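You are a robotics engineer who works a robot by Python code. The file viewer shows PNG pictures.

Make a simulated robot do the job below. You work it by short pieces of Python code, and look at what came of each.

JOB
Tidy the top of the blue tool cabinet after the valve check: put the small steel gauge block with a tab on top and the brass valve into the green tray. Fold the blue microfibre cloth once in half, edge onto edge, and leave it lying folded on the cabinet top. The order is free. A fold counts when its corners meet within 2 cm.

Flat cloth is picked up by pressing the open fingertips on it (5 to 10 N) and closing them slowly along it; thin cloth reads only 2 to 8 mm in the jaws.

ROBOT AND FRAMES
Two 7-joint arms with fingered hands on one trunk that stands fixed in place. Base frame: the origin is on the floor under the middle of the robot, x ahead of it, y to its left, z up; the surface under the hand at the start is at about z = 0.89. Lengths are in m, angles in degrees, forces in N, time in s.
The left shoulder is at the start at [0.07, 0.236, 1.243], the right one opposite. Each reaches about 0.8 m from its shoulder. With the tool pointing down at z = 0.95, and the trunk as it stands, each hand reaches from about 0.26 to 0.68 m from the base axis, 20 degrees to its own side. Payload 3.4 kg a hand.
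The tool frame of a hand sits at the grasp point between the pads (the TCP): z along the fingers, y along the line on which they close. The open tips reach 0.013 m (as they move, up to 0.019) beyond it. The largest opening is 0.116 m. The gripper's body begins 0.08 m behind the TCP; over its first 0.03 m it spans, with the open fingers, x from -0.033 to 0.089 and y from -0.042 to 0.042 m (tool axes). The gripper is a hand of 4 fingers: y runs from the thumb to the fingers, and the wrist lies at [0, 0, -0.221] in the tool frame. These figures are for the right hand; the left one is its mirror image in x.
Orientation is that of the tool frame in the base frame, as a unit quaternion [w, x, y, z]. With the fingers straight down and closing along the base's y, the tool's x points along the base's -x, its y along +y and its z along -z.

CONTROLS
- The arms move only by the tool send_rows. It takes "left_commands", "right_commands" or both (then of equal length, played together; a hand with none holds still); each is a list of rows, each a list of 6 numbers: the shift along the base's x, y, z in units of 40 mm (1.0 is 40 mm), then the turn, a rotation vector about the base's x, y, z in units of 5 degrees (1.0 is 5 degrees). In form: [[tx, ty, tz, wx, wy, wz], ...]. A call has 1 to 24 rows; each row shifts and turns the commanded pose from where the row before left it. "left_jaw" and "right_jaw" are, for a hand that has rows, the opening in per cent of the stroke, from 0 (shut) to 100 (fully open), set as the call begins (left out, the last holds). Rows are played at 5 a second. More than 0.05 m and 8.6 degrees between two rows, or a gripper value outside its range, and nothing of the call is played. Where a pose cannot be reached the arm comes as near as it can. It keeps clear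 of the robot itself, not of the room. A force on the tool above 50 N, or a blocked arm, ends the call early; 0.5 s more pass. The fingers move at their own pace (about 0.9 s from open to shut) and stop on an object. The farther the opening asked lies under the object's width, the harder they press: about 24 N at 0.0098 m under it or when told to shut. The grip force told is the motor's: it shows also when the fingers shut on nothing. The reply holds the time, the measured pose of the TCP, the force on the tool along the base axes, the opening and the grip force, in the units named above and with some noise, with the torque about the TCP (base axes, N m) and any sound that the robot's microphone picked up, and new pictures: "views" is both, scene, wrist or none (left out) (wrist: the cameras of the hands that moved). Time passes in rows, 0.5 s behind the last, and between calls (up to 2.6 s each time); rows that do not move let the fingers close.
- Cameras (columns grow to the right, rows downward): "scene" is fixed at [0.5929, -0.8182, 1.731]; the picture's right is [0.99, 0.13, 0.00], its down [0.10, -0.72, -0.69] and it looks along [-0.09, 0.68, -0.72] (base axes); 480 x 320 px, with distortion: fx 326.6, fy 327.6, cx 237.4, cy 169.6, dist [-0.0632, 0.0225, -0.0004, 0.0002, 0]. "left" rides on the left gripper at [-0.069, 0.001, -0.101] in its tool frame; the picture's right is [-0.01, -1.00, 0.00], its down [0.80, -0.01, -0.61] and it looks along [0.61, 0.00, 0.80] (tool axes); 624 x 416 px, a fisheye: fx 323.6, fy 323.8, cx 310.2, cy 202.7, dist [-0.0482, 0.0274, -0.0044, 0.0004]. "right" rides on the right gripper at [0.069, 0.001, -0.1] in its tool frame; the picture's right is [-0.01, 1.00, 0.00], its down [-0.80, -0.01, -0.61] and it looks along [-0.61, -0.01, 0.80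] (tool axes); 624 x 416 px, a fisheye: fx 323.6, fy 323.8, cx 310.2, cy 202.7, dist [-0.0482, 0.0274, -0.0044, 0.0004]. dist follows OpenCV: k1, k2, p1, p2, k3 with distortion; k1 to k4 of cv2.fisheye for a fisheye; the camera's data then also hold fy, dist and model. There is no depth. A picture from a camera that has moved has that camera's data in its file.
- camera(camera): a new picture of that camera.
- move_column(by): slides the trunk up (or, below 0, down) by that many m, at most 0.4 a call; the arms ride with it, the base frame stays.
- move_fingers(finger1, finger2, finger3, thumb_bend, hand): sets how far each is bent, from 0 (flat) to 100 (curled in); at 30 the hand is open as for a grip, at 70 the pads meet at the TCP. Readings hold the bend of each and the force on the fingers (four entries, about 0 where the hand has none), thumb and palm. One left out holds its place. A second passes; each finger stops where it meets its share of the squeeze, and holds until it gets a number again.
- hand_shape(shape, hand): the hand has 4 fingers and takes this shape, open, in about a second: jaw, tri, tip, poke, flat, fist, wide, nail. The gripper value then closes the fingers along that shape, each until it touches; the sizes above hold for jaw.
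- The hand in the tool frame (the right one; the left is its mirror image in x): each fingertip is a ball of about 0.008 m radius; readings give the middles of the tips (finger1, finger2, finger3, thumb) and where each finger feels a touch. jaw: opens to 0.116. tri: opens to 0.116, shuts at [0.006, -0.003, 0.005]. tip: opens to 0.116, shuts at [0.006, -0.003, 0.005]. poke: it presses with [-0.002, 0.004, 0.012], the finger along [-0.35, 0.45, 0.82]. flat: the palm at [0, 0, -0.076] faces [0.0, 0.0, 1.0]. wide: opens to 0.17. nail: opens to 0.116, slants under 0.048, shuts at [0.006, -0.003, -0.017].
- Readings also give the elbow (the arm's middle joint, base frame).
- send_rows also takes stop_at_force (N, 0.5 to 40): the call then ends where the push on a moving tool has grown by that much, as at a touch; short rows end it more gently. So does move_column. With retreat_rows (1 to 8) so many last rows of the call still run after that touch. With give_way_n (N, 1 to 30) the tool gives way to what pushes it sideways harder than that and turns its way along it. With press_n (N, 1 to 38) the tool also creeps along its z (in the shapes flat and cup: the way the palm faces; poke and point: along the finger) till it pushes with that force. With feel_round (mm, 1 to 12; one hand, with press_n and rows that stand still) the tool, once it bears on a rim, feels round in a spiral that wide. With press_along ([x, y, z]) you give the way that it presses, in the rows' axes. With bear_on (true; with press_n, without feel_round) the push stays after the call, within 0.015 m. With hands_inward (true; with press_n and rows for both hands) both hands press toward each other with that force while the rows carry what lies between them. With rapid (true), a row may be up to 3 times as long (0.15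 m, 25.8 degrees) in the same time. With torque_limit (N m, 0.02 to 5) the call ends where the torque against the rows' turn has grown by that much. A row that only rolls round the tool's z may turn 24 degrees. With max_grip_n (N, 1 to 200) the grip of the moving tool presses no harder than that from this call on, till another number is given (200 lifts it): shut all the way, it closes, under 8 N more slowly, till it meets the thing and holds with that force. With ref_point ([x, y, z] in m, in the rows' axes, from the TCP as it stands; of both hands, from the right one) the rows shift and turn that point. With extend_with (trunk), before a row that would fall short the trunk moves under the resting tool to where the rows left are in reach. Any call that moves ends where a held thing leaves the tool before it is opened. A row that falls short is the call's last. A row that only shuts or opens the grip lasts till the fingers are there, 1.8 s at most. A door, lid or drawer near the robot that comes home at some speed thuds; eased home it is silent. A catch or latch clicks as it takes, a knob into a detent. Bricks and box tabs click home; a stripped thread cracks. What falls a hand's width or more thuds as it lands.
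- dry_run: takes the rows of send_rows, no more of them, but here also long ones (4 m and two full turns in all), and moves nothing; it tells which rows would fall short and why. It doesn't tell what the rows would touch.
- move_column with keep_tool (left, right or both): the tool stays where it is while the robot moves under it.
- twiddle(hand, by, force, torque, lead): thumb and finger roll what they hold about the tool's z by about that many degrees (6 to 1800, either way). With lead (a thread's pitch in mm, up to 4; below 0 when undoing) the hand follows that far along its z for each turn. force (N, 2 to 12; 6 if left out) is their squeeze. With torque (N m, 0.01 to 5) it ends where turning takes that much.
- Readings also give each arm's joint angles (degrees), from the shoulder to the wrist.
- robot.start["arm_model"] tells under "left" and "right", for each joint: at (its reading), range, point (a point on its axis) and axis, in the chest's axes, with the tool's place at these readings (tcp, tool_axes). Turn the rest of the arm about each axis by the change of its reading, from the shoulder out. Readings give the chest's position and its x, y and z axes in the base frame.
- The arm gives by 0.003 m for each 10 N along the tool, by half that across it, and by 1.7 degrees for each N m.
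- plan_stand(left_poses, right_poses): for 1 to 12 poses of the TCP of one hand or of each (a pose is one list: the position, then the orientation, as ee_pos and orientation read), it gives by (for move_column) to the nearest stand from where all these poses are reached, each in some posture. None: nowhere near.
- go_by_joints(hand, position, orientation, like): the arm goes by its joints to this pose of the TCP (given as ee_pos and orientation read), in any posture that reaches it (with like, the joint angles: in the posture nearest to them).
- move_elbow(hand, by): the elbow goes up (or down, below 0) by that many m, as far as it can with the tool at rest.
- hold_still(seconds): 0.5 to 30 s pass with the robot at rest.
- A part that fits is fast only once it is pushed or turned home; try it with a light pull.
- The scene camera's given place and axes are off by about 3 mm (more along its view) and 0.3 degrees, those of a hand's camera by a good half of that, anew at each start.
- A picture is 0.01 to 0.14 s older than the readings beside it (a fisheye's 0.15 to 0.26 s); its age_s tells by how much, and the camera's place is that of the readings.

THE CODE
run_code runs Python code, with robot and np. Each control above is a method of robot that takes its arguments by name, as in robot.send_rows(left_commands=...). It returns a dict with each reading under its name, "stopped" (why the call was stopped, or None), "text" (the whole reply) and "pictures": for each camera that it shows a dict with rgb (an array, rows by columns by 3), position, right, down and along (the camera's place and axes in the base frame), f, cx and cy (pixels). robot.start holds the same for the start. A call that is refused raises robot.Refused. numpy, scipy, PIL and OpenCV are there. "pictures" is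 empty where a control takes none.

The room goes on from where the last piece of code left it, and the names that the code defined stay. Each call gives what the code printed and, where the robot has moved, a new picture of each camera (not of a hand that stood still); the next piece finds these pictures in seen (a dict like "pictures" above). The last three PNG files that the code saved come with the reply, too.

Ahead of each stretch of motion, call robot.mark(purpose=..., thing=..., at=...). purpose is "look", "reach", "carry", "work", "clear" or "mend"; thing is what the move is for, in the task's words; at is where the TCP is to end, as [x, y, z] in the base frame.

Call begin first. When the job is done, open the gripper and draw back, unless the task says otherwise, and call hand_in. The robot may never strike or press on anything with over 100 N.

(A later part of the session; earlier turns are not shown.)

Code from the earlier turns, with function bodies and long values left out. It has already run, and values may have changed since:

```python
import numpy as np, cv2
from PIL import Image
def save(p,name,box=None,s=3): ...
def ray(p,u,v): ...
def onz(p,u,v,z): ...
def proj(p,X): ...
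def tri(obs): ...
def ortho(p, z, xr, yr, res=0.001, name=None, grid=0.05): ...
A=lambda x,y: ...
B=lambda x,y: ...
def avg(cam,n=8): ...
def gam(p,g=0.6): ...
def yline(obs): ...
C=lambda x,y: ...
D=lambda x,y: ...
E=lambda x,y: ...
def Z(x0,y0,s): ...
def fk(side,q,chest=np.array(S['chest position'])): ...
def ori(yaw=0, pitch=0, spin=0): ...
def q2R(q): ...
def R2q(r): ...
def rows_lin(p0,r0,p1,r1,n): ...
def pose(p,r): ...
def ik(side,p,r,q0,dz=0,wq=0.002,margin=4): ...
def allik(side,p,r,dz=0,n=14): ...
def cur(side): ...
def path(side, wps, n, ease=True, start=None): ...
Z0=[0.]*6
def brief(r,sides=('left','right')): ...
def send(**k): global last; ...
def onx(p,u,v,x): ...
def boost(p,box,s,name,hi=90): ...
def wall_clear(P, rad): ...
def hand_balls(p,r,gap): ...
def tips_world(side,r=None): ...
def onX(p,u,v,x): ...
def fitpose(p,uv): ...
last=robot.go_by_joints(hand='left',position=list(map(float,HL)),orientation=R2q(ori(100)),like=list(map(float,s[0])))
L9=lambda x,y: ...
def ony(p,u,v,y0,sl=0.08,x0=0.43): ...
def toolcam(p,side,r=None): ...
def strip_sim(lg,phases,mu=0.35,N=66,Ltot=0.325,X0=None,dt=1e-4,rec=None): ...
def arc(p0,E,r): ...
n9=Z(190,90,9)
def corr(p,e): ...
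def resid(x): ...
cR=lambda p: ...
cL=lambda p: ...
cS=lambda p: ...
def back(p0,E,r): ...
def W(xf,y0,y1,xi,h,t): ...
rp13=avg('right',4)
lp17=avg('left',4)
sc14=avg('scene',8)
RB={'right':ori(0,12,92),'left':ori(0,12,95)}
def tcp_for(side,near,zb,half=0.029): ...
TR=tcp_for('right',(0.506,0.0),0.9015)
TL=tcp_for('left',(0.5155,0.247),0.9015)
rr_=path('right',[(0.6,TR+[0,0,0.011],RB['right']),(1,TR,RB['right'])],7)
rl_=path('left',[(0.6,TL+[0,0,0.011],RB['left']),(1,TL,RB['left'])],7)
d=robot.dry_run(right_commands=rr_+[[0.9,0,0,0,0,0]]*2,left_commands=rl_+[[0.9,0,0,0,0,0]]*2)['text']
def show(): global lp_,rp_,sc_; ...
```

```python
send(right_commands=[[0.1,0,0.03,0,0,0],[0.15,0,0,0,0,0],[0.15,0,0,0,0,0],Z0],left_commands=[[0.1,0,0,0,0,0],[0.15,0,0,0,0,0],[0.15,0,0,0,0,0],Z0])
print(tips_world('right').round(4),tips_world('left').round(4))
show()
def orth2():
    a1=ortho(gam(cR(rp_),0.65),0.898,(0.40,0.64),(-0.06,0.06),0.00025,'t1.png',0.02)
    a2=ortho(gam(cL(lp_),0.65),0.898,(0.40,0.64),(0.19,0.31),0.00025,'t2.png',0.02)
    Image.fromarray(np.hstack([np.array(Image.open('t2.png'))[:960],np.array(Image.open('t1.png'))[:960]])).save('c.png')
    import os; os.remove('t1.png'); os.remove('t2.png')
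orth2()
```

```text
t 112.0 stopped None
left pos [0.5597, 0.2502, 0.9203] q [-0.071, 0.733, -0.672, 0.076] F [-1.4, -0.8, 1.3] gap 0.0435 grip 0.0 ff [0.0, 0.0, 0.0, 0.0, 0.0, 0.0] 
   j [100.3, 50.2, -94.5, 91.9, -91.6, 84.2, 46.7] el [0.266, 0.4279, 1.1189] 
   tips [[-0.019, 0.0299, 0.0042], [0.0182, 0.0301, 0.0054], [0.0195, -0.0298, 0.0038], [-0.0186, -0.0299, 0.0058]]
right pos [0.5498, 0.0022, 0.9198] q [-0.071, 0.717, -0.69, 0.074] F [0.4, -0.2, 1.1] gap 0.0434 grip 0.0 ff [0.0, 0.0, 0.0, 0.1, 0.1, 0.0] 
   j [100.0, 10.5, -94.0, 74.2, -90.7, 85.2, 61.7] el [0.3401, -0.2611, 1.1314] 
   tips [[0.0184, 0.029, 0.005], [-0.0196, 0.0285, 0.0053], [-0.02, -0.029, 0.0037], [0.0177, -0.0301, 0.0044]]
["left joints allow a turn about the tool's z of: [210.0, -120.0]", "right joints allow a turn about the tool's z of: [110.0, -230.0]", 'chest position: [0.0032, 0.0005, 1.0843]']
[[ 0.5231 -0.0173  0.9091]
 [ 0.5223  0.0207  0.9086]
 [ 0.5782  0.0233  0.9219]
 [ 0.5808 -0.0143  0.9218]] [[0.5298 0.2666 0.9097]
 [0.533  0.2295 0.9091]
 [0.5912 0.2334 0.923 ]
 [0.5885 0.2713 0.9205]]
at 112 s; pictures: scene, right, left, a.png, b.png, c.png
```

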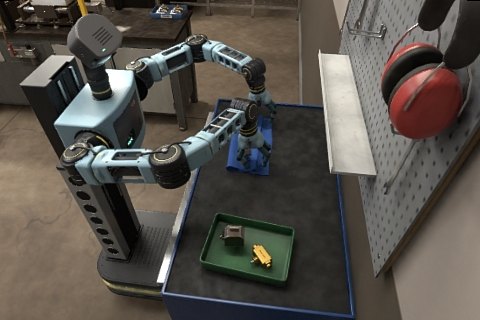

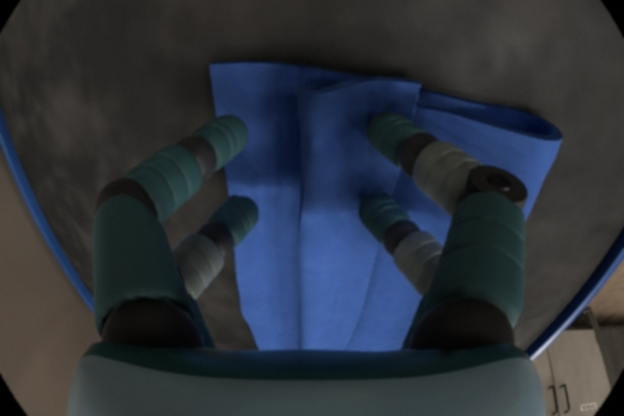

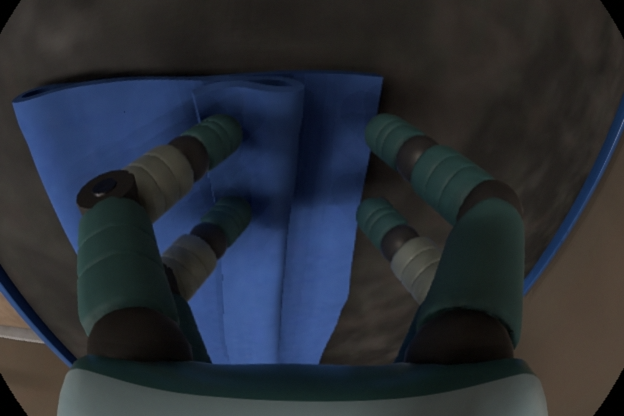

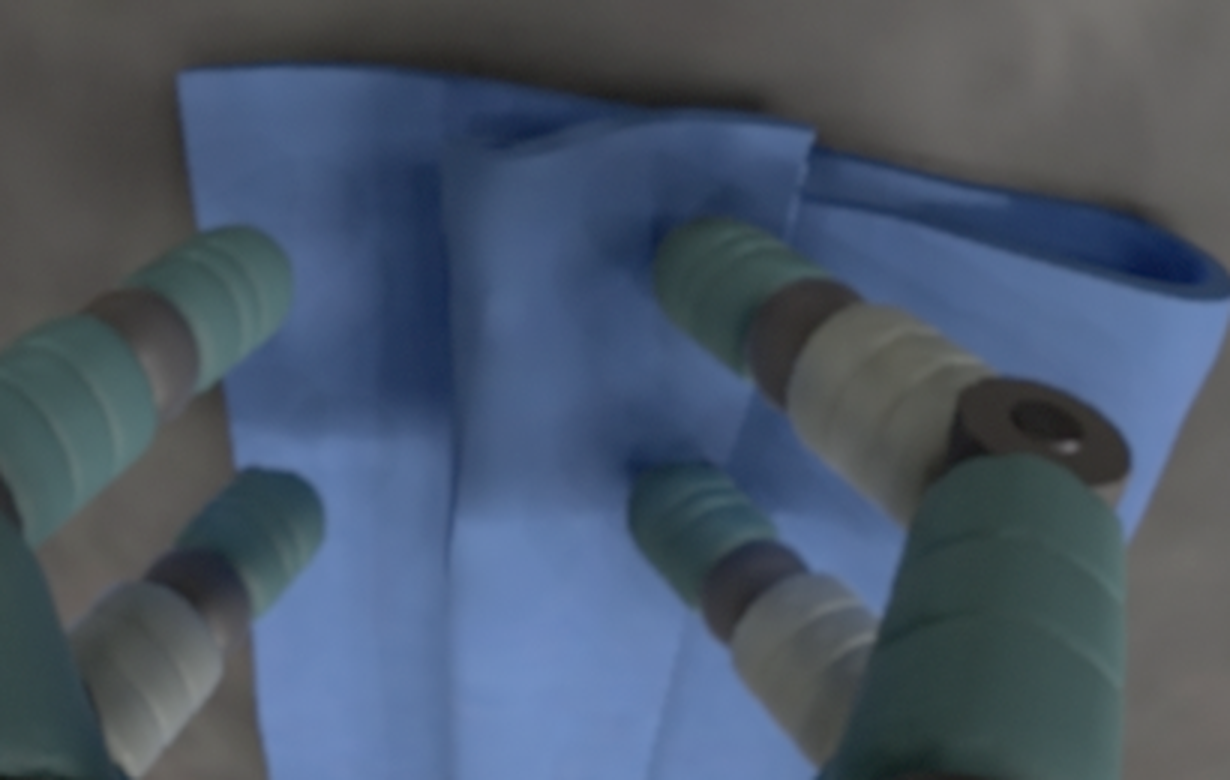

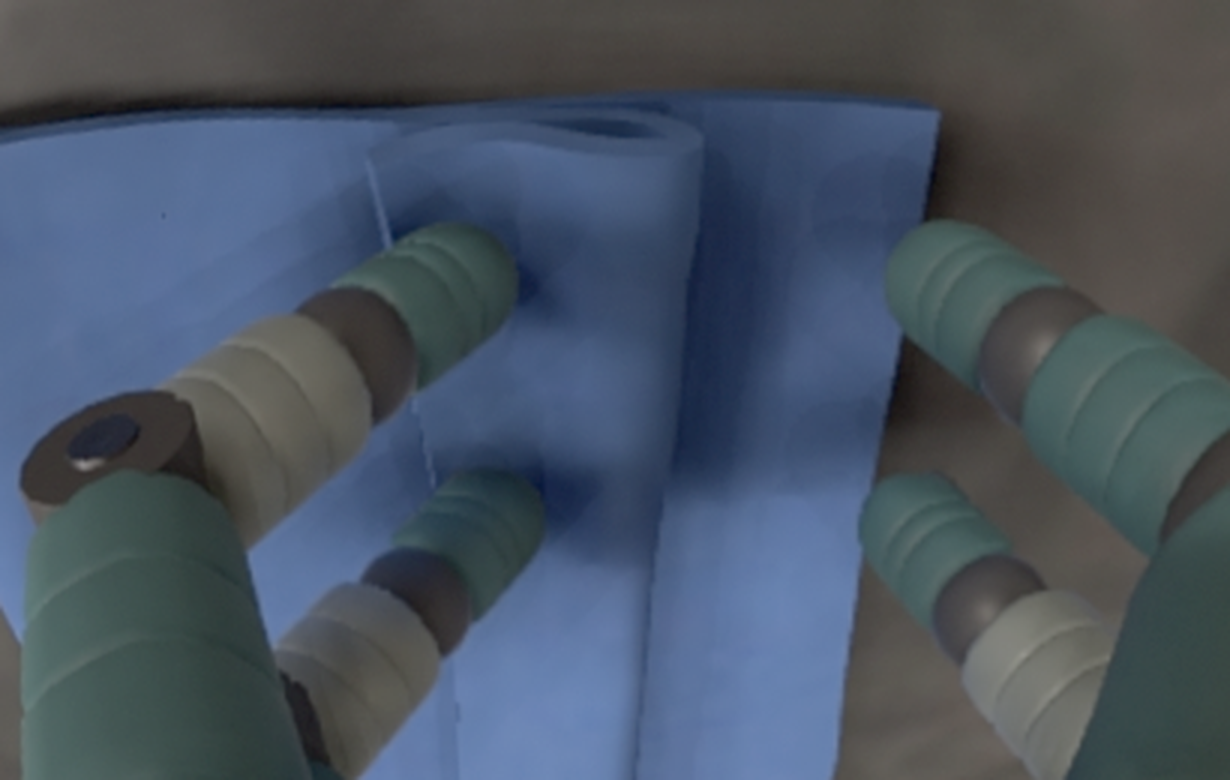

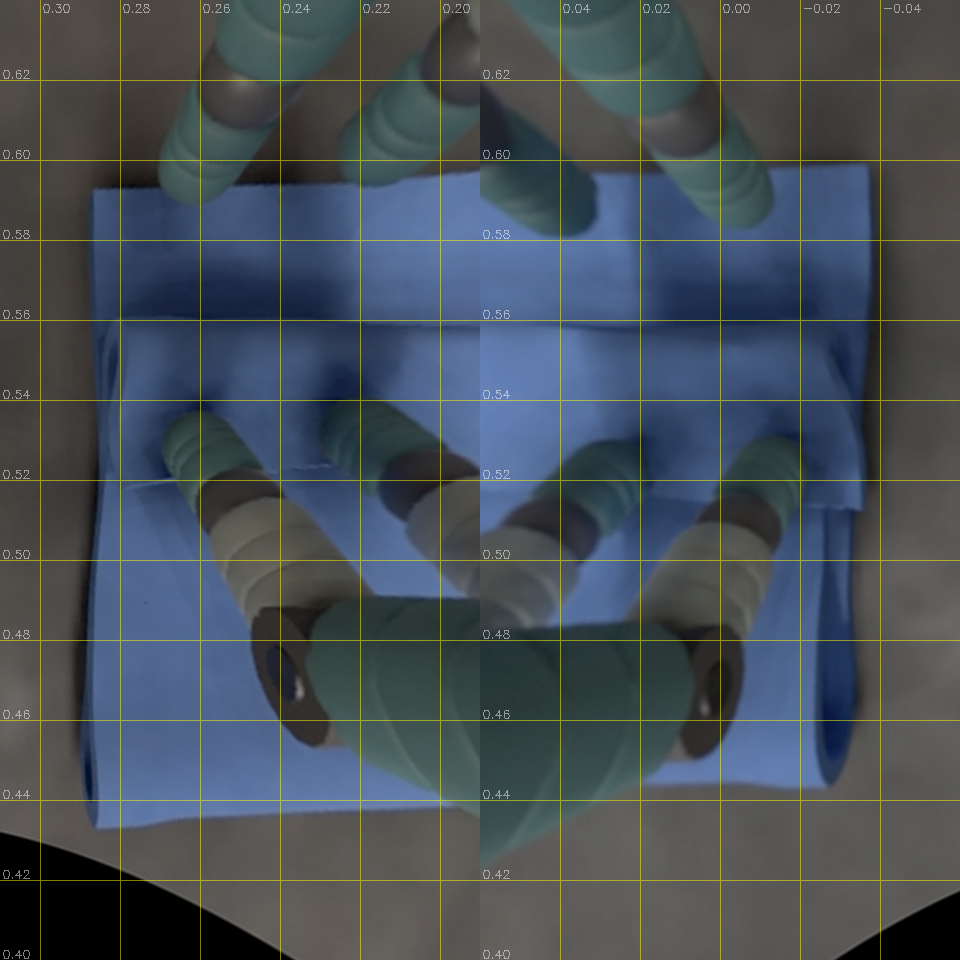

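```python
send(right_commands=[[0,0,0.085,0,0,0],[0.05,0,0,0,0,0]]+[[0.13,0,0,0,0,0]]*4+[Z0],left_commands=[[0,0,0.075,0,0,0],[0.05,0,0,0,0,0]]+[[0.12,0,0,0,0,0]]*4+[Z0])
print(tips_world('right').round(4),tips_world('left').round(4))
show(); orth2()
```

```text
t 114.0 stopped None
left pos [0.5816, 0.2501, 0.9226] q [-0.071, 0.733, -0.672, 0.076] F [-1.1, 0.2, 0.2] gap 0.0437 grip 0.1 ff [0.1, 0.0, 0.0, 0.0, 0.0, 0.0] 
   j [99.8, 46.4, -94.1, 84.9, -91.3, 84.2, 43.5] el [0.2762, 0.4143, 1.1203] 
   tips [[-0.0191, 0.0299, 0.005], [0.0187, 0.0295, 0.005], [0.0195, -0.0298, 0.0038], [-0.0186, -0.0299, 0.0058]]
right pos [0.5729, 0.0017, 0.9236] q [-0.071, 0.717, -0.69, 0.075] F [-0.5, 0.4, 1.0] gap 0.0433 grip 0.1 ff [0.0, 0.0, 0.0, 0.0, 0.0, 0.1] 
   j [99.6, 7.4, -93.9, 66.2, -90.5, 85.2, 56.7] el [0.3419, -0.244, 1.1284] 
   tips [[0.0184, 0.029, 0.005], [-0.0191, 0.03, 0.0053], [-0.02, -0.029, 0.0037], [0.0177, -0.0301, 0.0044]]
["left joints allow a turn about the tool's z of: [210.0, -130.0]", "right joints allow a turn about the tool's z of: [110.0, -220.0]", 'chest position: [0.0037, 0.0005, 1.0843]']
[[ 0.5463 -0.0178  0.9129]
 [ 0.5439  0.0196  0.9121]
 [ 0.6013  0.0228  0.9257]
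 [ 0.6039 -0.0148  0.9256]] [[0.5519 0.2666 0.9112]
 [0.5555 0.2289 0.9119]
 [0.6131 0.2333 0.9253]
 [0.6104 0.2712 0.9228]]
at 114 s; pictures: scene, right, left, a.png, b.png, c.png
```

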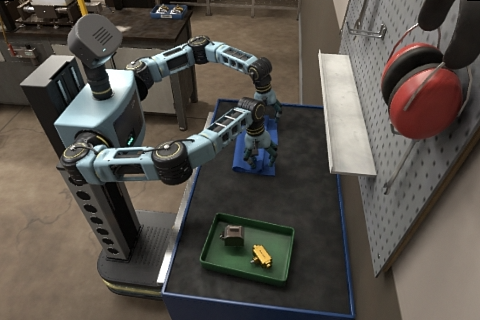

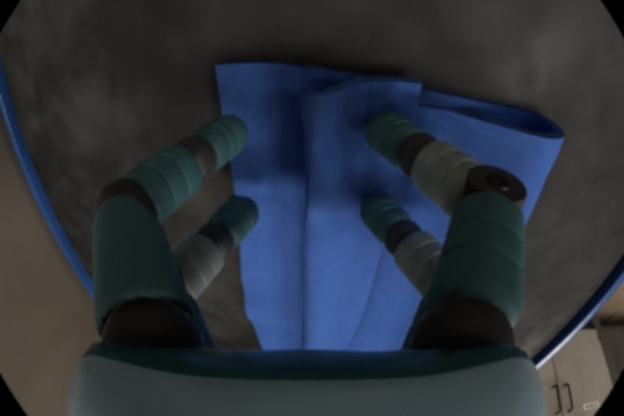

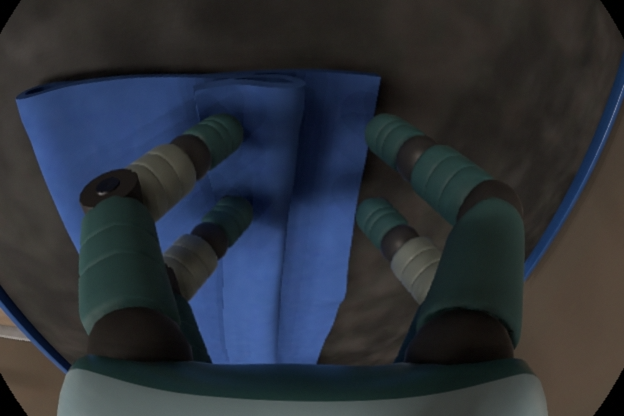

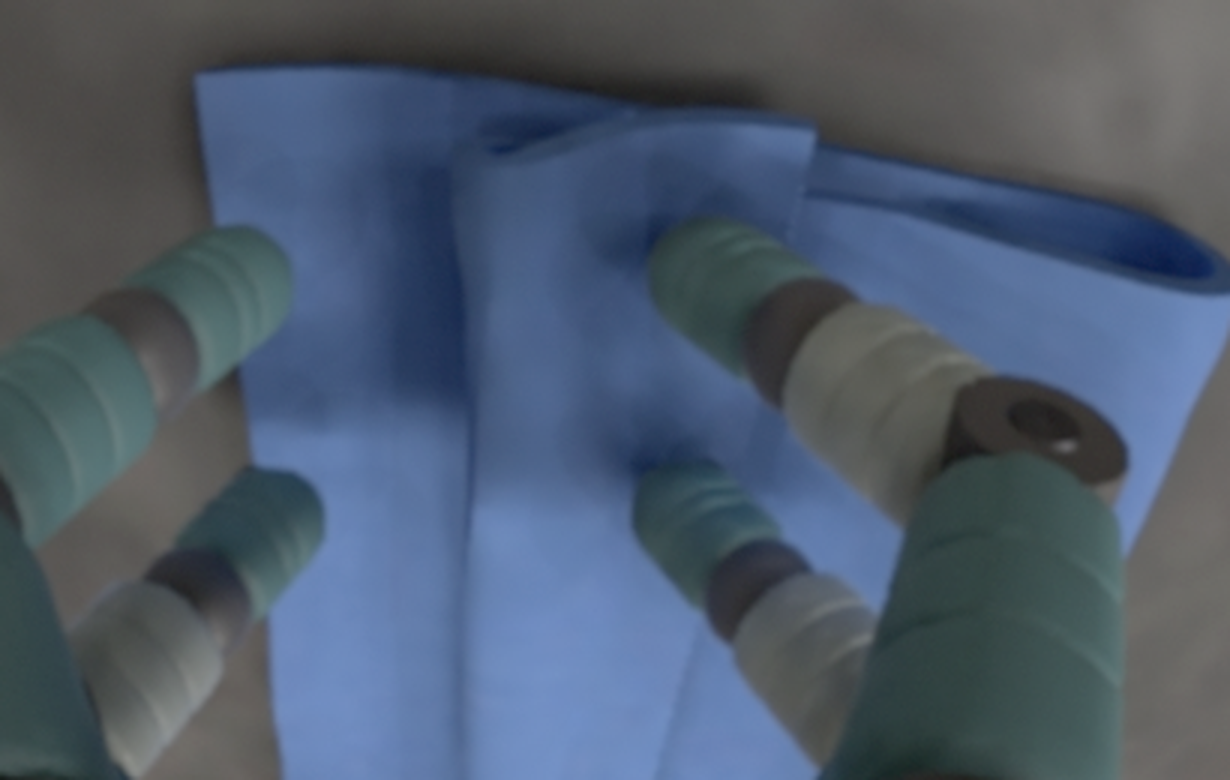

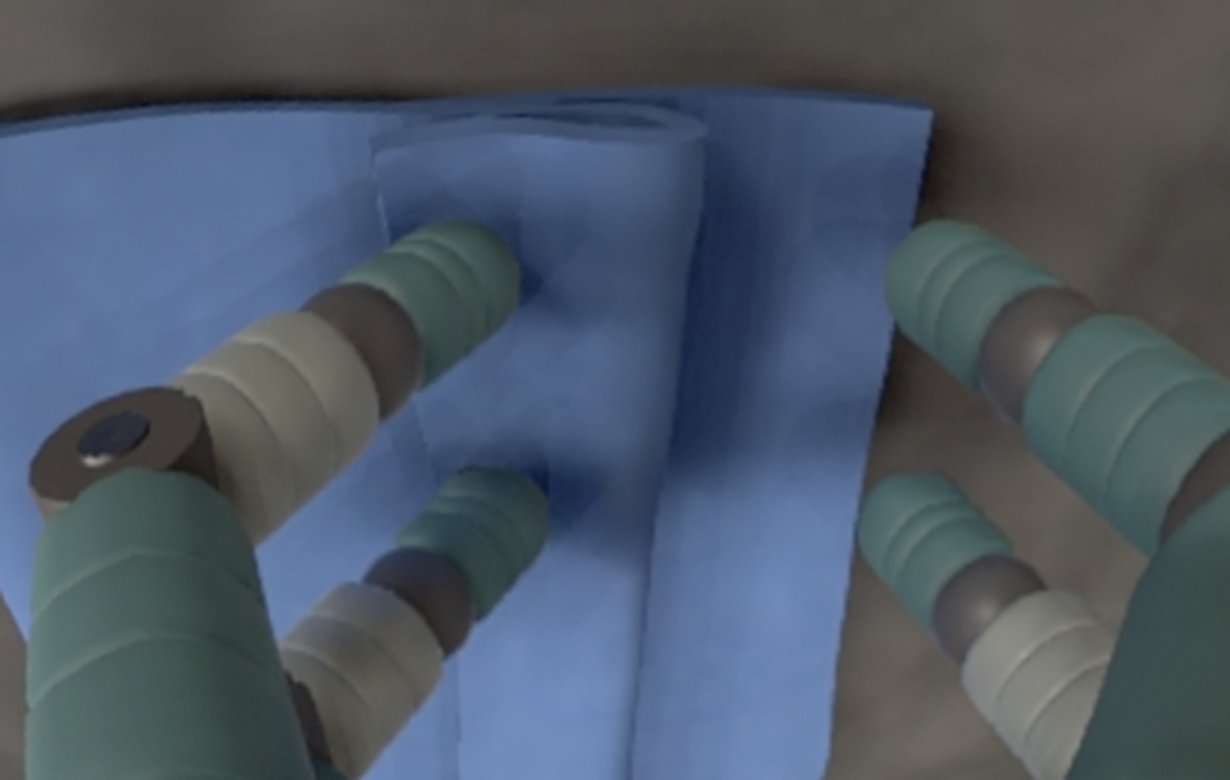

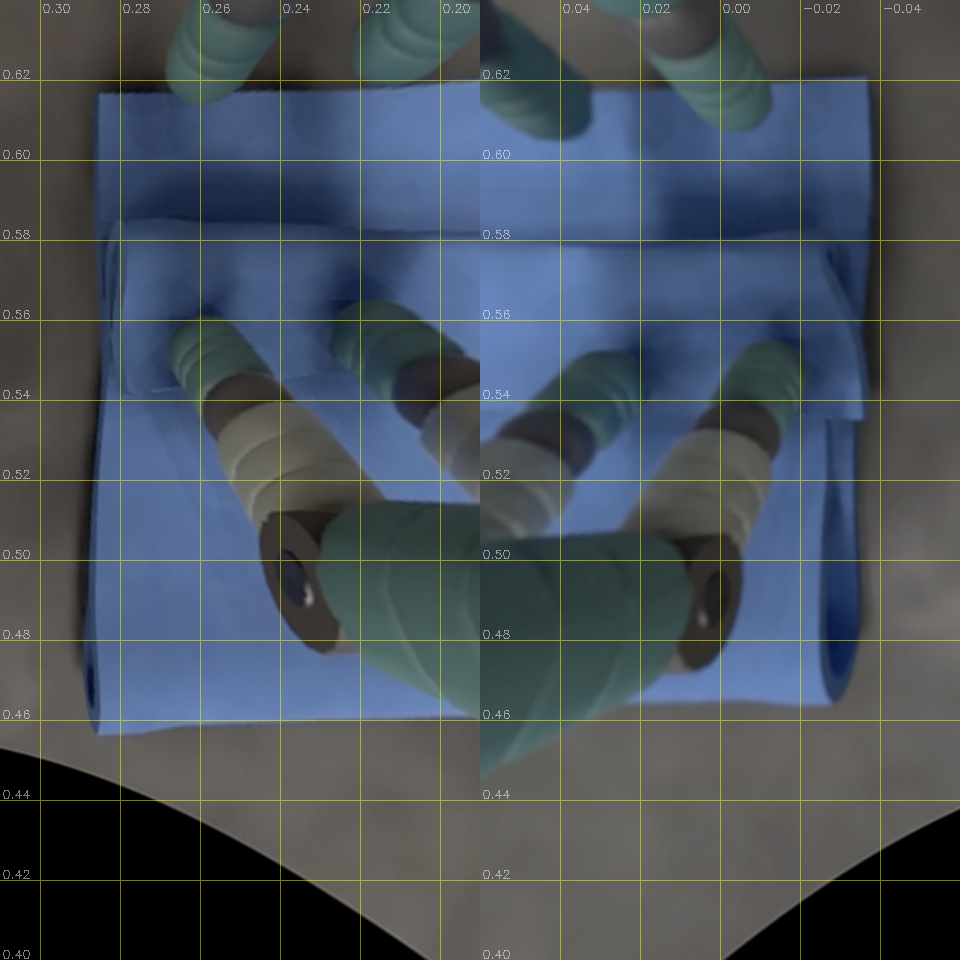

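```python
r_,l_=cR(rp_),cL(lp_)
A3=Z(150,40,3); L3=Z(70,40,3)
print('R edge',[onz(r_,*A3(*q),0.906).round(4) for q in ((816,128),(803,215),(757,450),(697,640))])
print('L edge',[onz(l_,*L3(*q),0.906).round(4) for q in ((373,150),(386,235),(430,465),(457,680))])
RB={'right':ori(0,3,92),'left':ori(0,3,94.5)}
TR=np.array([0.5355,0.0,0.911]); TL=np.array([0.543,0.248,0.911])
pR,rR=cur('right'); pL,rL=cur('left')
robot.mark(purpose='mend',thing='blue microfibre cloth',at=list(map(float,TR)))
wR=[(0.3,pR+[-0.003,0,0.014],rR),(0.75,TR+[0,0,0.02],RB['right']),(1,TR+[0,0,0.012],RB['right'])]
wL=[(0.3,pL+[-0.003,0,0.014],rL),(0.75,TL+[0,0,0.02],RB['left']),(1,TL+[0,0,0.012],RB['left'])]
rr_=path('right',wR,9); rl_=path('left',wL,9)
send(right_commands=rr_[:3],left_commands=rl_[:3])
send(right_commands=rr_[3:]+[Z0],left_commands=rl_[3:]+[Z0],right_jaw=3,left_jaw=3)
print(tips_world('right').round(4),tips_world('left').round(4))
show(); orth2()
```

```text
R edge [array([ 0.5364, -0.038 ,  0.906 ]), array([ 0.5362, -0.0264,  0.906 ]), array([0.536 , 0.0093, 0.906 ]), array([0.5381, 0.0483, 0.906 ])]
L edge [array([0.5429, 0.2808, 0.906 ]), array([0.544 , 0.2695, 0.906 ]), array([0.5475, 0.234 , 0.906 ]), array([0.5476, 0.1879, 0.906 ])]
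t 115.3 stopped None
left pos [0.5778, 0.2499, 0.9371] q [-0.071, 0.733, -0.672, 0.077] F [-0.7, 0.9, 0.1] gap 0.0433 grip 0.0 ff [0.0, 0.0, 0.0, 0.1, 0.0, 0.0] 
   j [101.1, 46.7, -93.3, 85.5, -90.6, 85.9, 43.7] el [0.2746, 0.4149, 1.1245] 
   tips [[-0.0191, 0.0299, 0.005], [0.0187, 0.0295, 0.005], [0.0195, -0.0298, 0.0038], [-0.0186, -0.0299, 0.0058]]
right pos [0.5699, 0.0021, 0.9368] q [-0.071, 0.717, -0.69, 0.075] F [0.0, 0.1, -0.2] gap 0.0438 grip 0.0 ff [0.1, 0.0, 0.1, 0.0, 0.0, 0.0] 
   j [100.9, 7.6, -93.1, 66.6, -89.8, 86.5, 56.9] el [0.3404, -0.2418, 1.1369] 
   tips [[0.0184, 0.029, 0.005], [-0.0191, 0.03, 0.0053], [-0.02, -0.029, 0.0037], [0.0177, -0.0301, 0.0044]]
["left joints allow a turn about the tool's z of: [210.0, -130.0]", "right joints allow a turn about the tool's z of: [110.0, -220.0]", 'chest position: [0.004, 0.0012, 1.0846]']
t 117.2 stopped None
left pos [0.5432, 0.2487, 0.9238] q [-0.019, 0.734, -0.679, 0.02] F [0.1, -0.3, 0.0] gap 0.0032 grip 0.0 ff [0.1, 0.1, 0.1, 0.0, 0.0, 0.0] 
   j [100.0, 47.0, -93.3, 86.3, -85.7, 91.8, 43.8] el [0.2763, 0.4167, 1.1188] 
   tips [[-0.019, 0.0095, 0.0052], [0.0183, 0.0092, 0.0051], [0.0194, -0.0104, 0.0036], [-0.0189, -0.0091, 0.0059]]
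right pos [0.5378, 0.0013, 0.922] q [-0.02, 0.717, -0.696, 0.019] F [-0.4, -0.1, -0.3] gap 0.0057 grip 7.8 ff [0.0, 0.1, 0.0, 0.0, 0.0, 0.0] 
   j [98.8, 8.3, -91.8, 67.6, -84.5, 91.0, 57.6] el [0.3435, -0.2478, 1.1261] 
   tips [[0.019, 0.0061, 0.0026], [-0.019, 0.0054, 0.003], [-0.0185, -0.0091, 0.0027], [0.0186, -0.0092, 0.0027]]
["left joints allow a turn about the tool's z of: [210.0, -130.0]", "right joints allow a turn about the tool's z of: [110.0, -220.0]", 'chest position: [0.0039, 0.0012, 1.0847]']
[[ 0.5324 -0.0179  0.9191]
 [ 0.532   0.0201  0.9187]
 [ 0.5465  0.0201  0.9198]
 [ 0.5477 -0.017   0.9198]] [[0.5326 0.2669 0.918 ]
 [0.5357 0.2297 0.9183]
 [0.5553 0.2302 0.9208]
 [0.5511 0.2683 0.9183]]
at 117 s; pictures: scene, right, left, a.png, b.png, c.png
```

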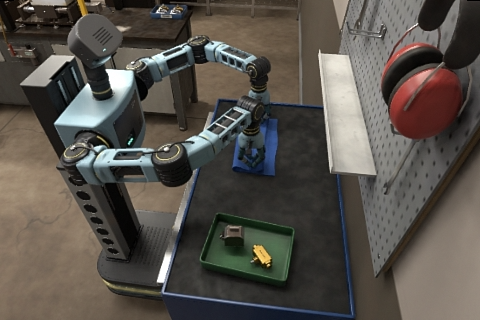

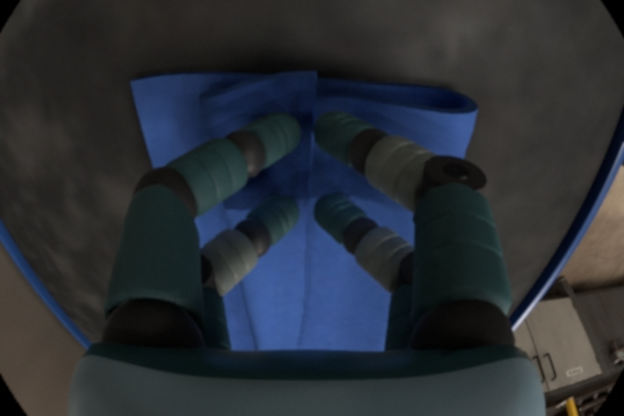

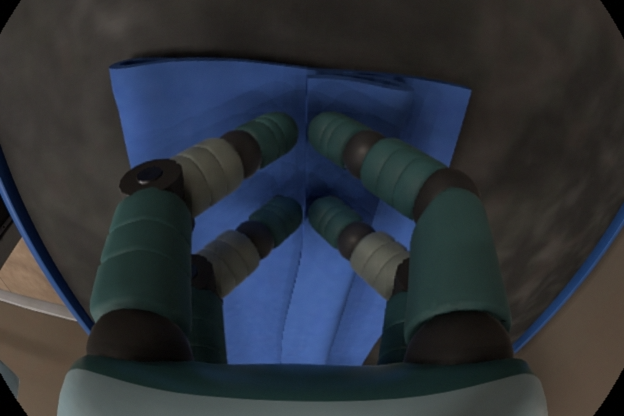

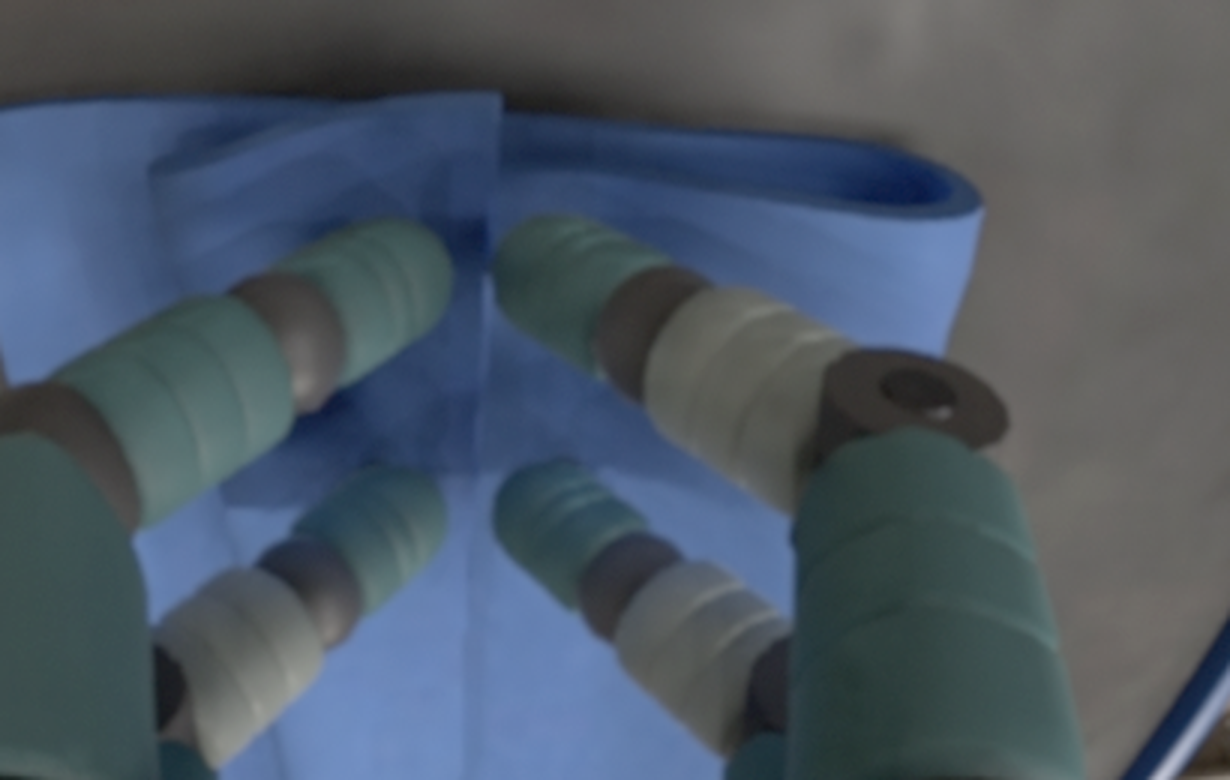

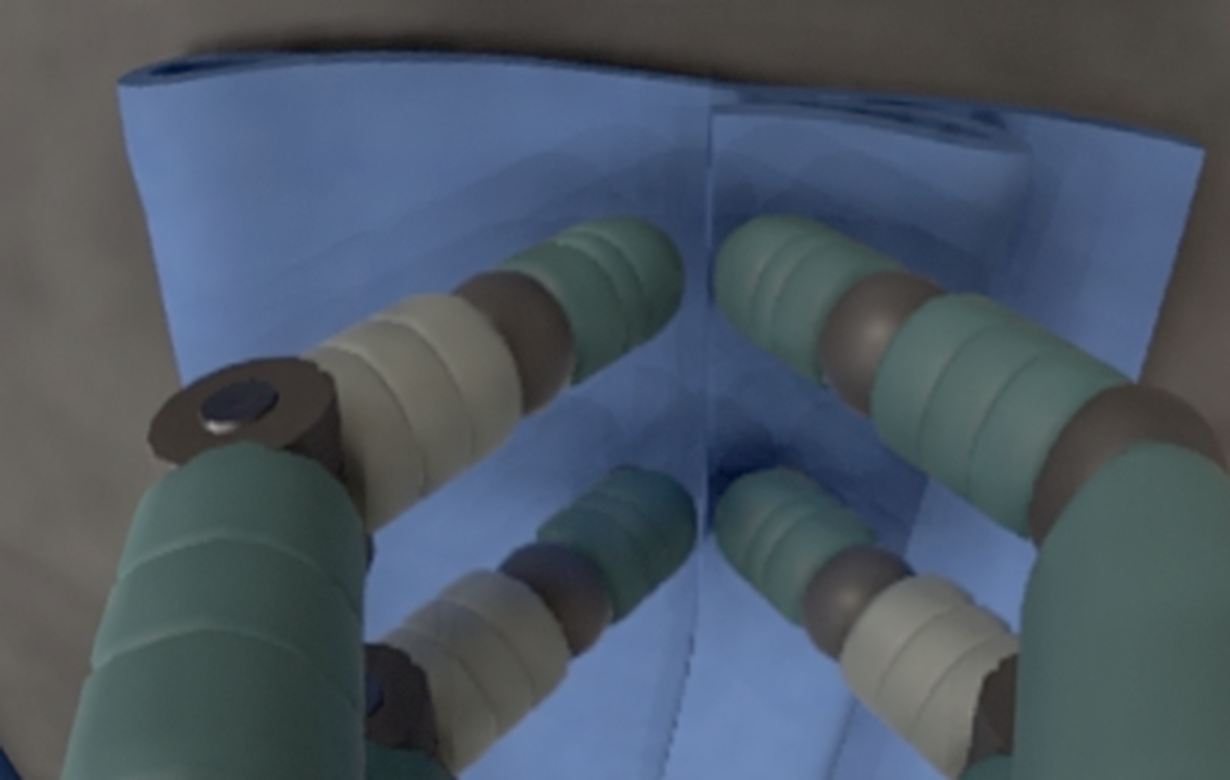

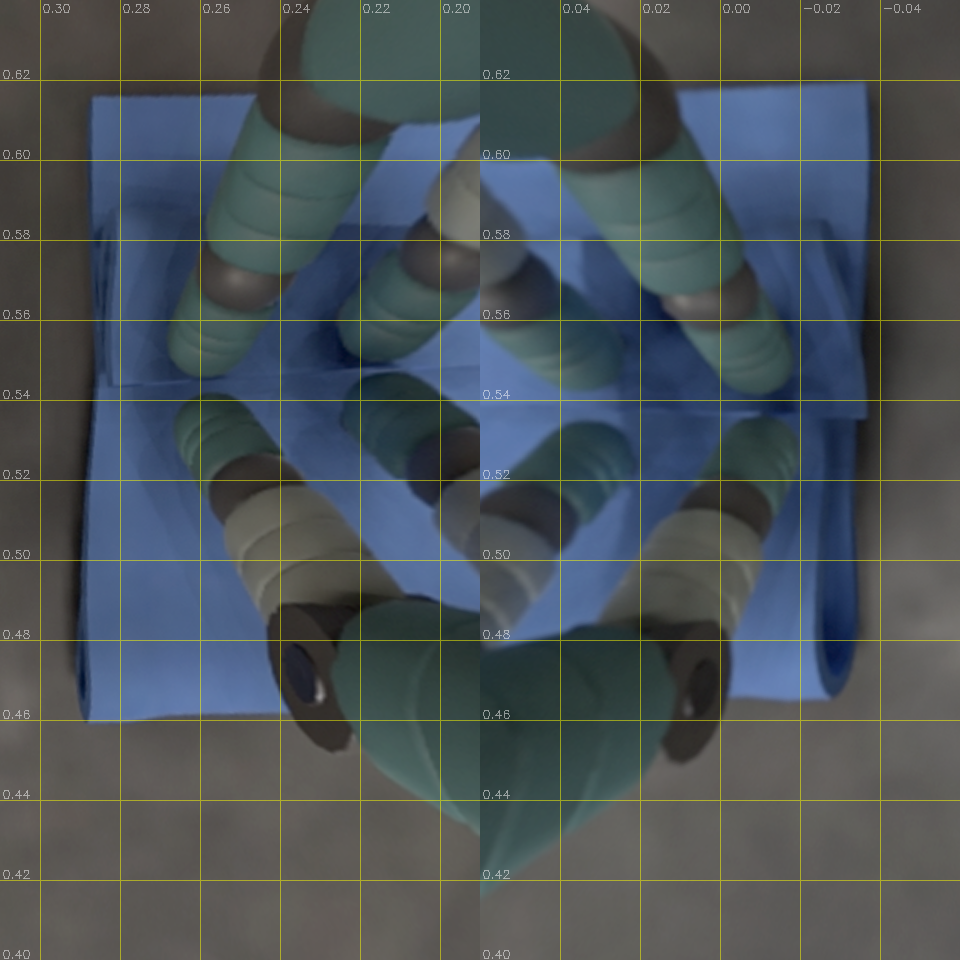

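```python
pR,rR=cur('right'); pL,rL=cur('left')
rr_=path('right',[(1,[0.5355,0.001,0.9105],rR)],4); rl_=path('left',[(1,[0.5436,0.2485,0.9105],rL)],4)
send(right_commands=rr_+[Z0,Z0],left_commands=rl_+[Z0,Z0])
print(tips_world('right').round(4),tips_world('left').round(4))
robot.mark(purpose='work',thing='blue microfibre cloth',at=[0.5355,0.001,0.911])
send(right_commands=[Z0]*3,left_commands=[Z0]*3,right_jaw=27,left_jaw=27)
print(tips_world('right').round(4),tips_world('left').round(4))
show(); orth2()
```

```text
t 118.6 stopped None
left pos [0.5431, 0.248, 0.9127] q [-0.02, 0.734, -0.678, 0.021] F [0.6, 0.1, 4.1] gap 0.0047 grip 0.0 ff [0.0, 0.0, 0.0, 0.0, 0.0, 0.0] 
   j [98.8, 47.2, -93.7, 86.7, -86.5, 90.4, 44.0] el [0.2745, 0.4201, 1.1118] 
   tips [[-0.019, 0.0095, 0.0052], [0.0191, 0.0098, 0.0043], [0.0194, -0.0104, 0.0036], [-0.0186, -0.0099, 0.0038]]
right pos [0.5335, 0.0005, 0.9119] q [-0.022, 0.717, -0.696, 0.019] F [0.8, 0.4, 4.1] gap 0.003 grip 0.0 ff [0.0, 0.0, 0.0, 0.0, 0.1, 0.0] 
   j [97.9, 8.9, -92.4, 69.1, -85.2, 89.8, 58.4] el [0.3424, -0.2525, 1.1228] 
   tips [[0.0188, 0.0099, 0.0056], [-0.0196, 0.0097, 0.0055], [-0.0183, -0.0099, 0.0048], [0.0177, -0.0101, 0.0052]]
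["left joints allow a turn about the tool's z of: [210.0, -130.0]", "right joints allow a turn about the tool's z of: [110.0, -230.0]", 'chest position: [0.0023, 0.0002, 1.0848]']
[[ 0.5245 -0.0186  0.9057]
 [ 0.5236  0.0198  0.9059]
 [ 0.5431  0.0191  0.9077]
 [ 0.5444 -0.0169  0.9072]] [[0.5324 0.2662 0.9069]
 [0.5351 0.2282 0.9079]
 [0.5552 0.2295 0.9098]
 [0.5517 0.2673 0.9094]]
t 121.6 stopped None
left pos [0.5419, 0.2481, 0.9131] q [-0.02, 0.734, -0.678, 0.021] F [-0.4, 0.1, 1.1] gap 0.0145 grip 0.9 ff [0.1, 0.0, 0.0, 0.1, 0.0, 0.0] 
   j [98.9, 47.1, -93.7, 86.7, -86.4, 90.6, 44.0] el [0.2745, 0.4201, 1.1118] 
   tips [[-0.0188, 0.0092, 0.0043], [0.019, 0.0086, 0.0033], [0.0191, -0.012, 0.0029], [-0.0188, -0.0164, 0.0038]]
right pos [0.5334, 0.0005, 0.9116] q [-0.02, 0.717, -0.696, 0.019] F [-0.1, 0.1, 2.2] gap 0.0178 grip 1.4 ff [0.0, 0.0, 0.0, 0.0, 0.0, 0.1] 
   j [97.9, 8.9, -92.4, 69.1, -85.1, 89.9, 58.4] el [0.3424, -0.2525, 1.1228] 
   tips [[0.0194, 0.0142, 0.0033], [-0.0192, 0.0084, 0.0032], [-0.019, -0.0135, 0.0037], [0.0188, -0.0168, 0.0041]]
["left joints allow a turn about the tool's z of: [210.0, -130.0]", "right joints allow a turn about the tool's z of: [110.0, -230.0]", 'chest position: [0.0024, 0.0003, 1.0847]']
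[[ 0.52   -0.0193  0.9075]
 [ 0.5246  0.0194  0.908 ]
 [ 0.5465  0.0199  0.9087]
 [ 0.551  -0.0178  0.9084]] [[0.5315 0.2661 0.9082]
 [0.535  0.2285 0.9094]
 [0.5555 0.23   0.911 ]
 [0.557  0.2681 0.9102]]
at 122 s; pictures: scene, right, left, a.png, b.png, c.png
```

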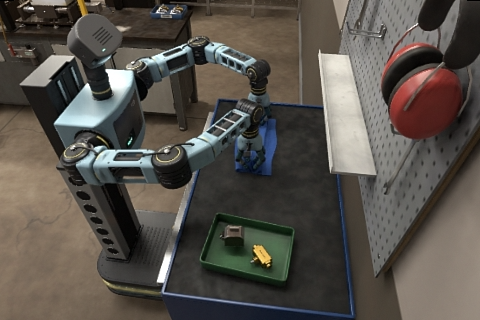

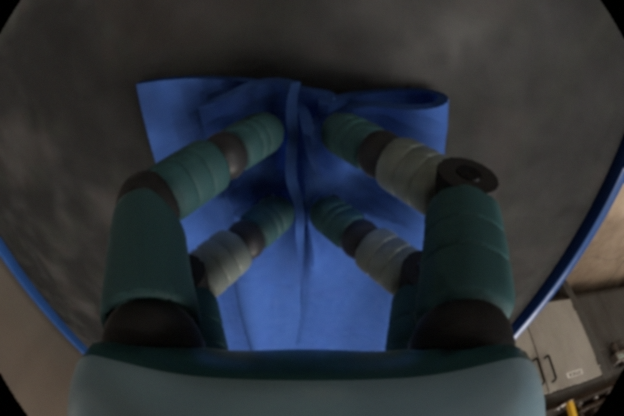

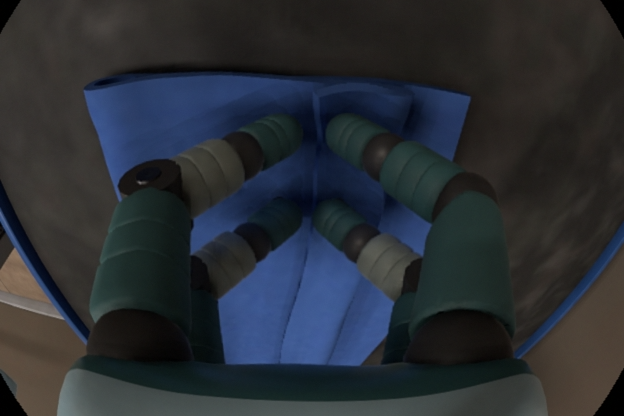

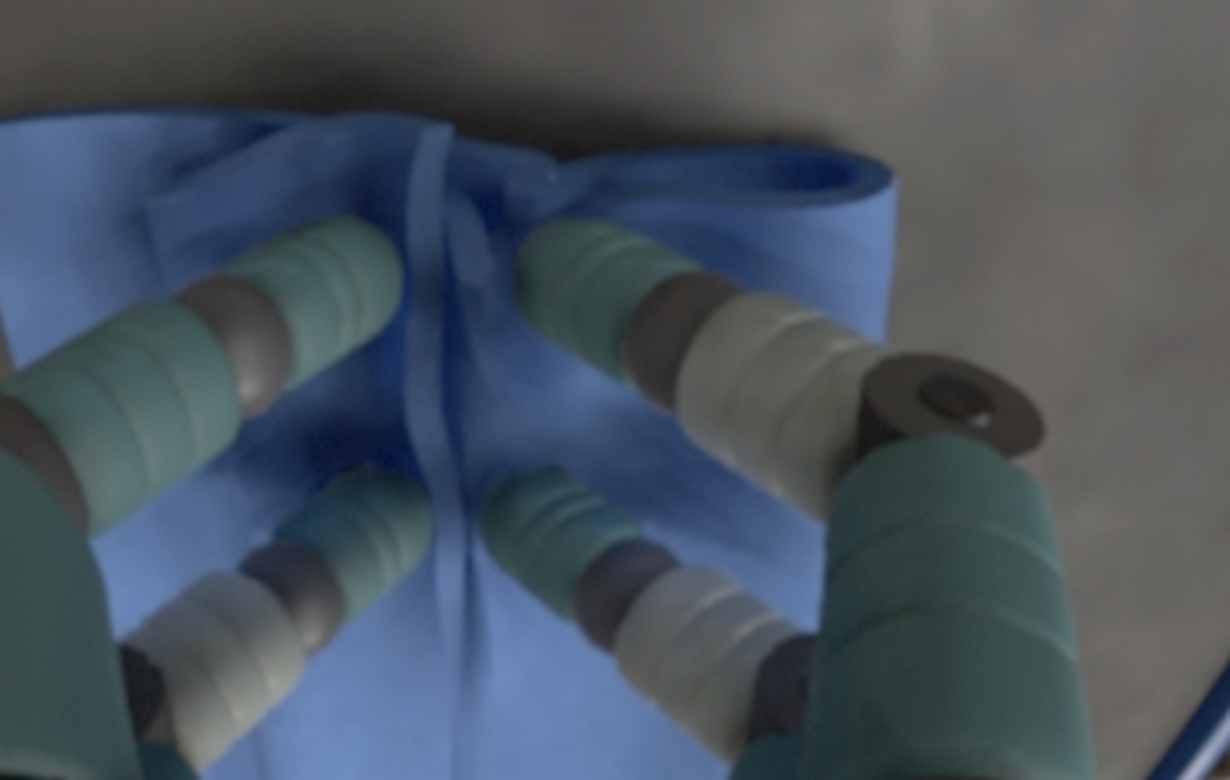

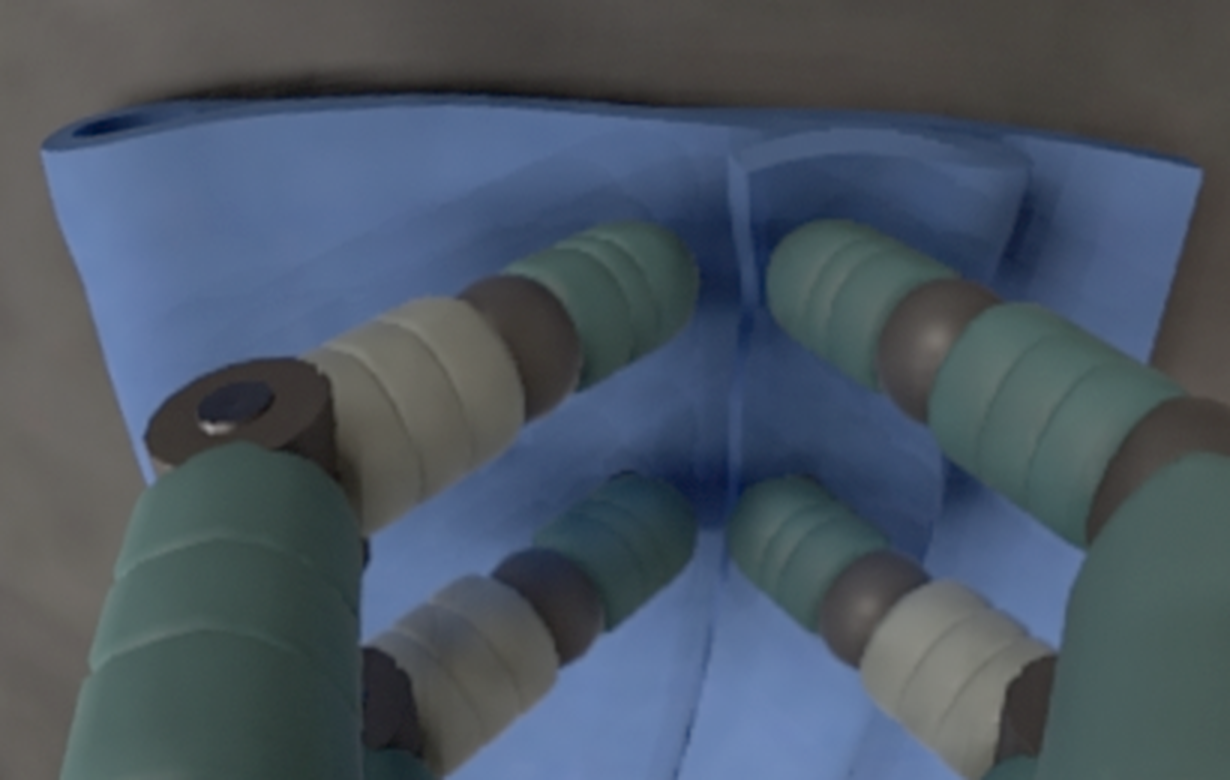

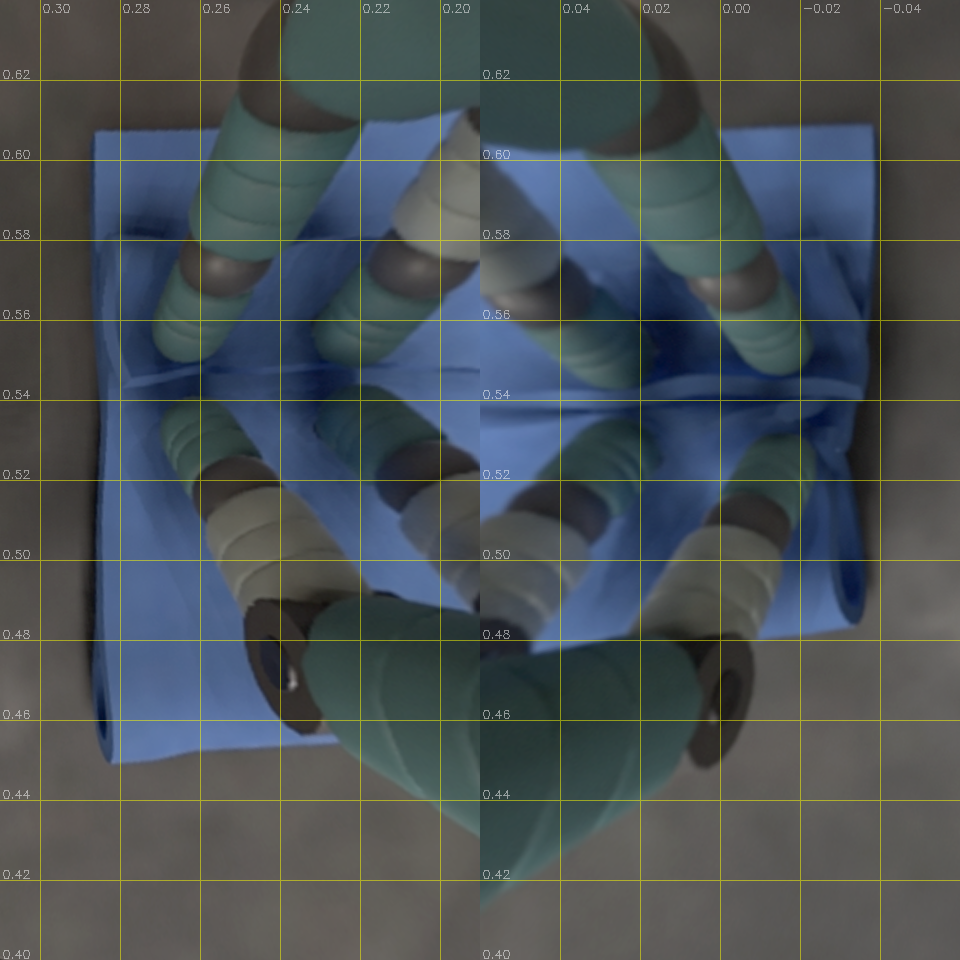

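```python
print(last['text'])
save(gam(sc_,0.7),'c.png',(215,140,290,190),14)
last=robot.hold_still(seconds=0.5); brief(last); print(last['left_bend'],last['right_bend'])
rp_=avg('right',4); lp_=avg('left',4)
save(gam(rp_,0.55),'a.png',(190,50,460,250),4.5); save(gam(lp_,0.55),'b.png',(200,50,470,250),4.5)
```

```text
clock: 121.6
left_ee_pos: [0.5419, 0.2481, 0.9131]
left_orientation: [-0.02, 0.734, -0.678, 0.021]
left_contact_force: [-0.4, 0.1, 1.1]
left_mean force: [-0.13, -0.09, 1.26]
left_torque: [0.02, 0.02, -0.02]
left_finger_gap: 0.0145
left_finger_force: 0.9
left_shape: jaw
left_bend: [70.0, 70.0, 68.0, 64.0]
left_finger forces: [0.1, 0.0, 0.0, 0.1, 0.0, 0.0]
left_fingertips: [[-0.0188, 0.0092, 0.0043], [0.019, 0.0086, 0.0033], [0.0191, -0.012, 0.0029], [-0.0188, -0.0164, 0.0038]]
left_joint angles: [98.9, 47.1, -93.7, 86.7, -86.4, 90.6, 44.0]
left_elbow: [0.2745, 0.4201, 1.1118]
right_ee_pos: [0.5334, 0.0005, 0.9116]
right_orientation: [-0.02, 0.717, -0.696, 0.019]
right_contact_force: [-0.1, 0.1, 2.2]
right_mean force: [-0.07, 0.06, 2.14]
right_torque: [-0.01, -0.01, 0.0]
right_finger_gap: 0.0178
right_finger_force: 1.4
right_shape: jaw
right_bend: [67.0, 70.0, 66.0, 63.0]
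right_finger forces: [0.0, 0.0, 0.0, 0.0, 0.0, 0.1]
right_fingertips: [[0.0194, 0.0142, 0.0033], [-0.0192, 0.0084, 0.0032], [-0.019, -0.0135, 0.0037], [0.0188, -0.0168, 0.0041]]
right_joint angles: [97.9, 8.9, -92.4, 69.1, -85.1, 89.9, 58.4]
right_elbow: [0.3424, -0.2525, 1.1228]
left joints allow a turn about the tool's z of: [210.0, -130.0]
right joints allow a turn about the tool's z of: [110.0, -230.0]
trunk travel left (down, up): [-0.591, 0.349]
chest position: [0.0024, 0.0003, 1.0847]
chest axes: [[1.0, 0.0, -0.0027], [0.0, 1.0, -0.0008], [0.0027, 0.0008, 1.0]]
t 122.1 stopped None
left pos [0.5419, 0.2481, 0.9131] q [-0.02, 0.734, -0.678, 0.021] F [-1.9, 0.1, 2.4] gap 0.0141 grip 0.8 ff [0.2, 0.0, 0.0, 0.0, 0.0, 0.0] 
   j [98.9, 47.1, -93.7, 86.7, -86.4, 90.6, 44.0] el [0.2745, 0.4201, 1.1118] 
   tips [[-0.0188, 0.0092, 0.0043], [0.019, 0.0107, 0.0043], [0.0189, -0.0131, 0.0042], [-0.0188, -0.0164, 0.0038]]
right pos [0.5333, 0.0005, 0.9117] q [-0.02, 0.717, -0.696, 0.019] F [-0.2, 0.1, 2.2] gap 0.0162 grip 0.3 ff [0.0, 0.0, 0.0, 0.0, 0.0, 0.1] 
   j [97.9, 8.9, -92.4, 69.0, -85.1, 89.9, 58.4] el [0.3424, -0.2525, 1.1228] 
   tips [[0.0191, 0.0144, 0.0042], [-0.0188, 0.0088, 0.0047], [-0.019, -0.0135, 0.0037], [0.0188, -0.0168, 0.0041]]
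['chest position: [0.0023, 0.0003, 1.0847]']
[69.0, 69.0, 67.0, 64.0] [66.0, 69.0, 66.0, 63.0]
at 122 s; pictures: scene, c.png, a.png, b.png
```

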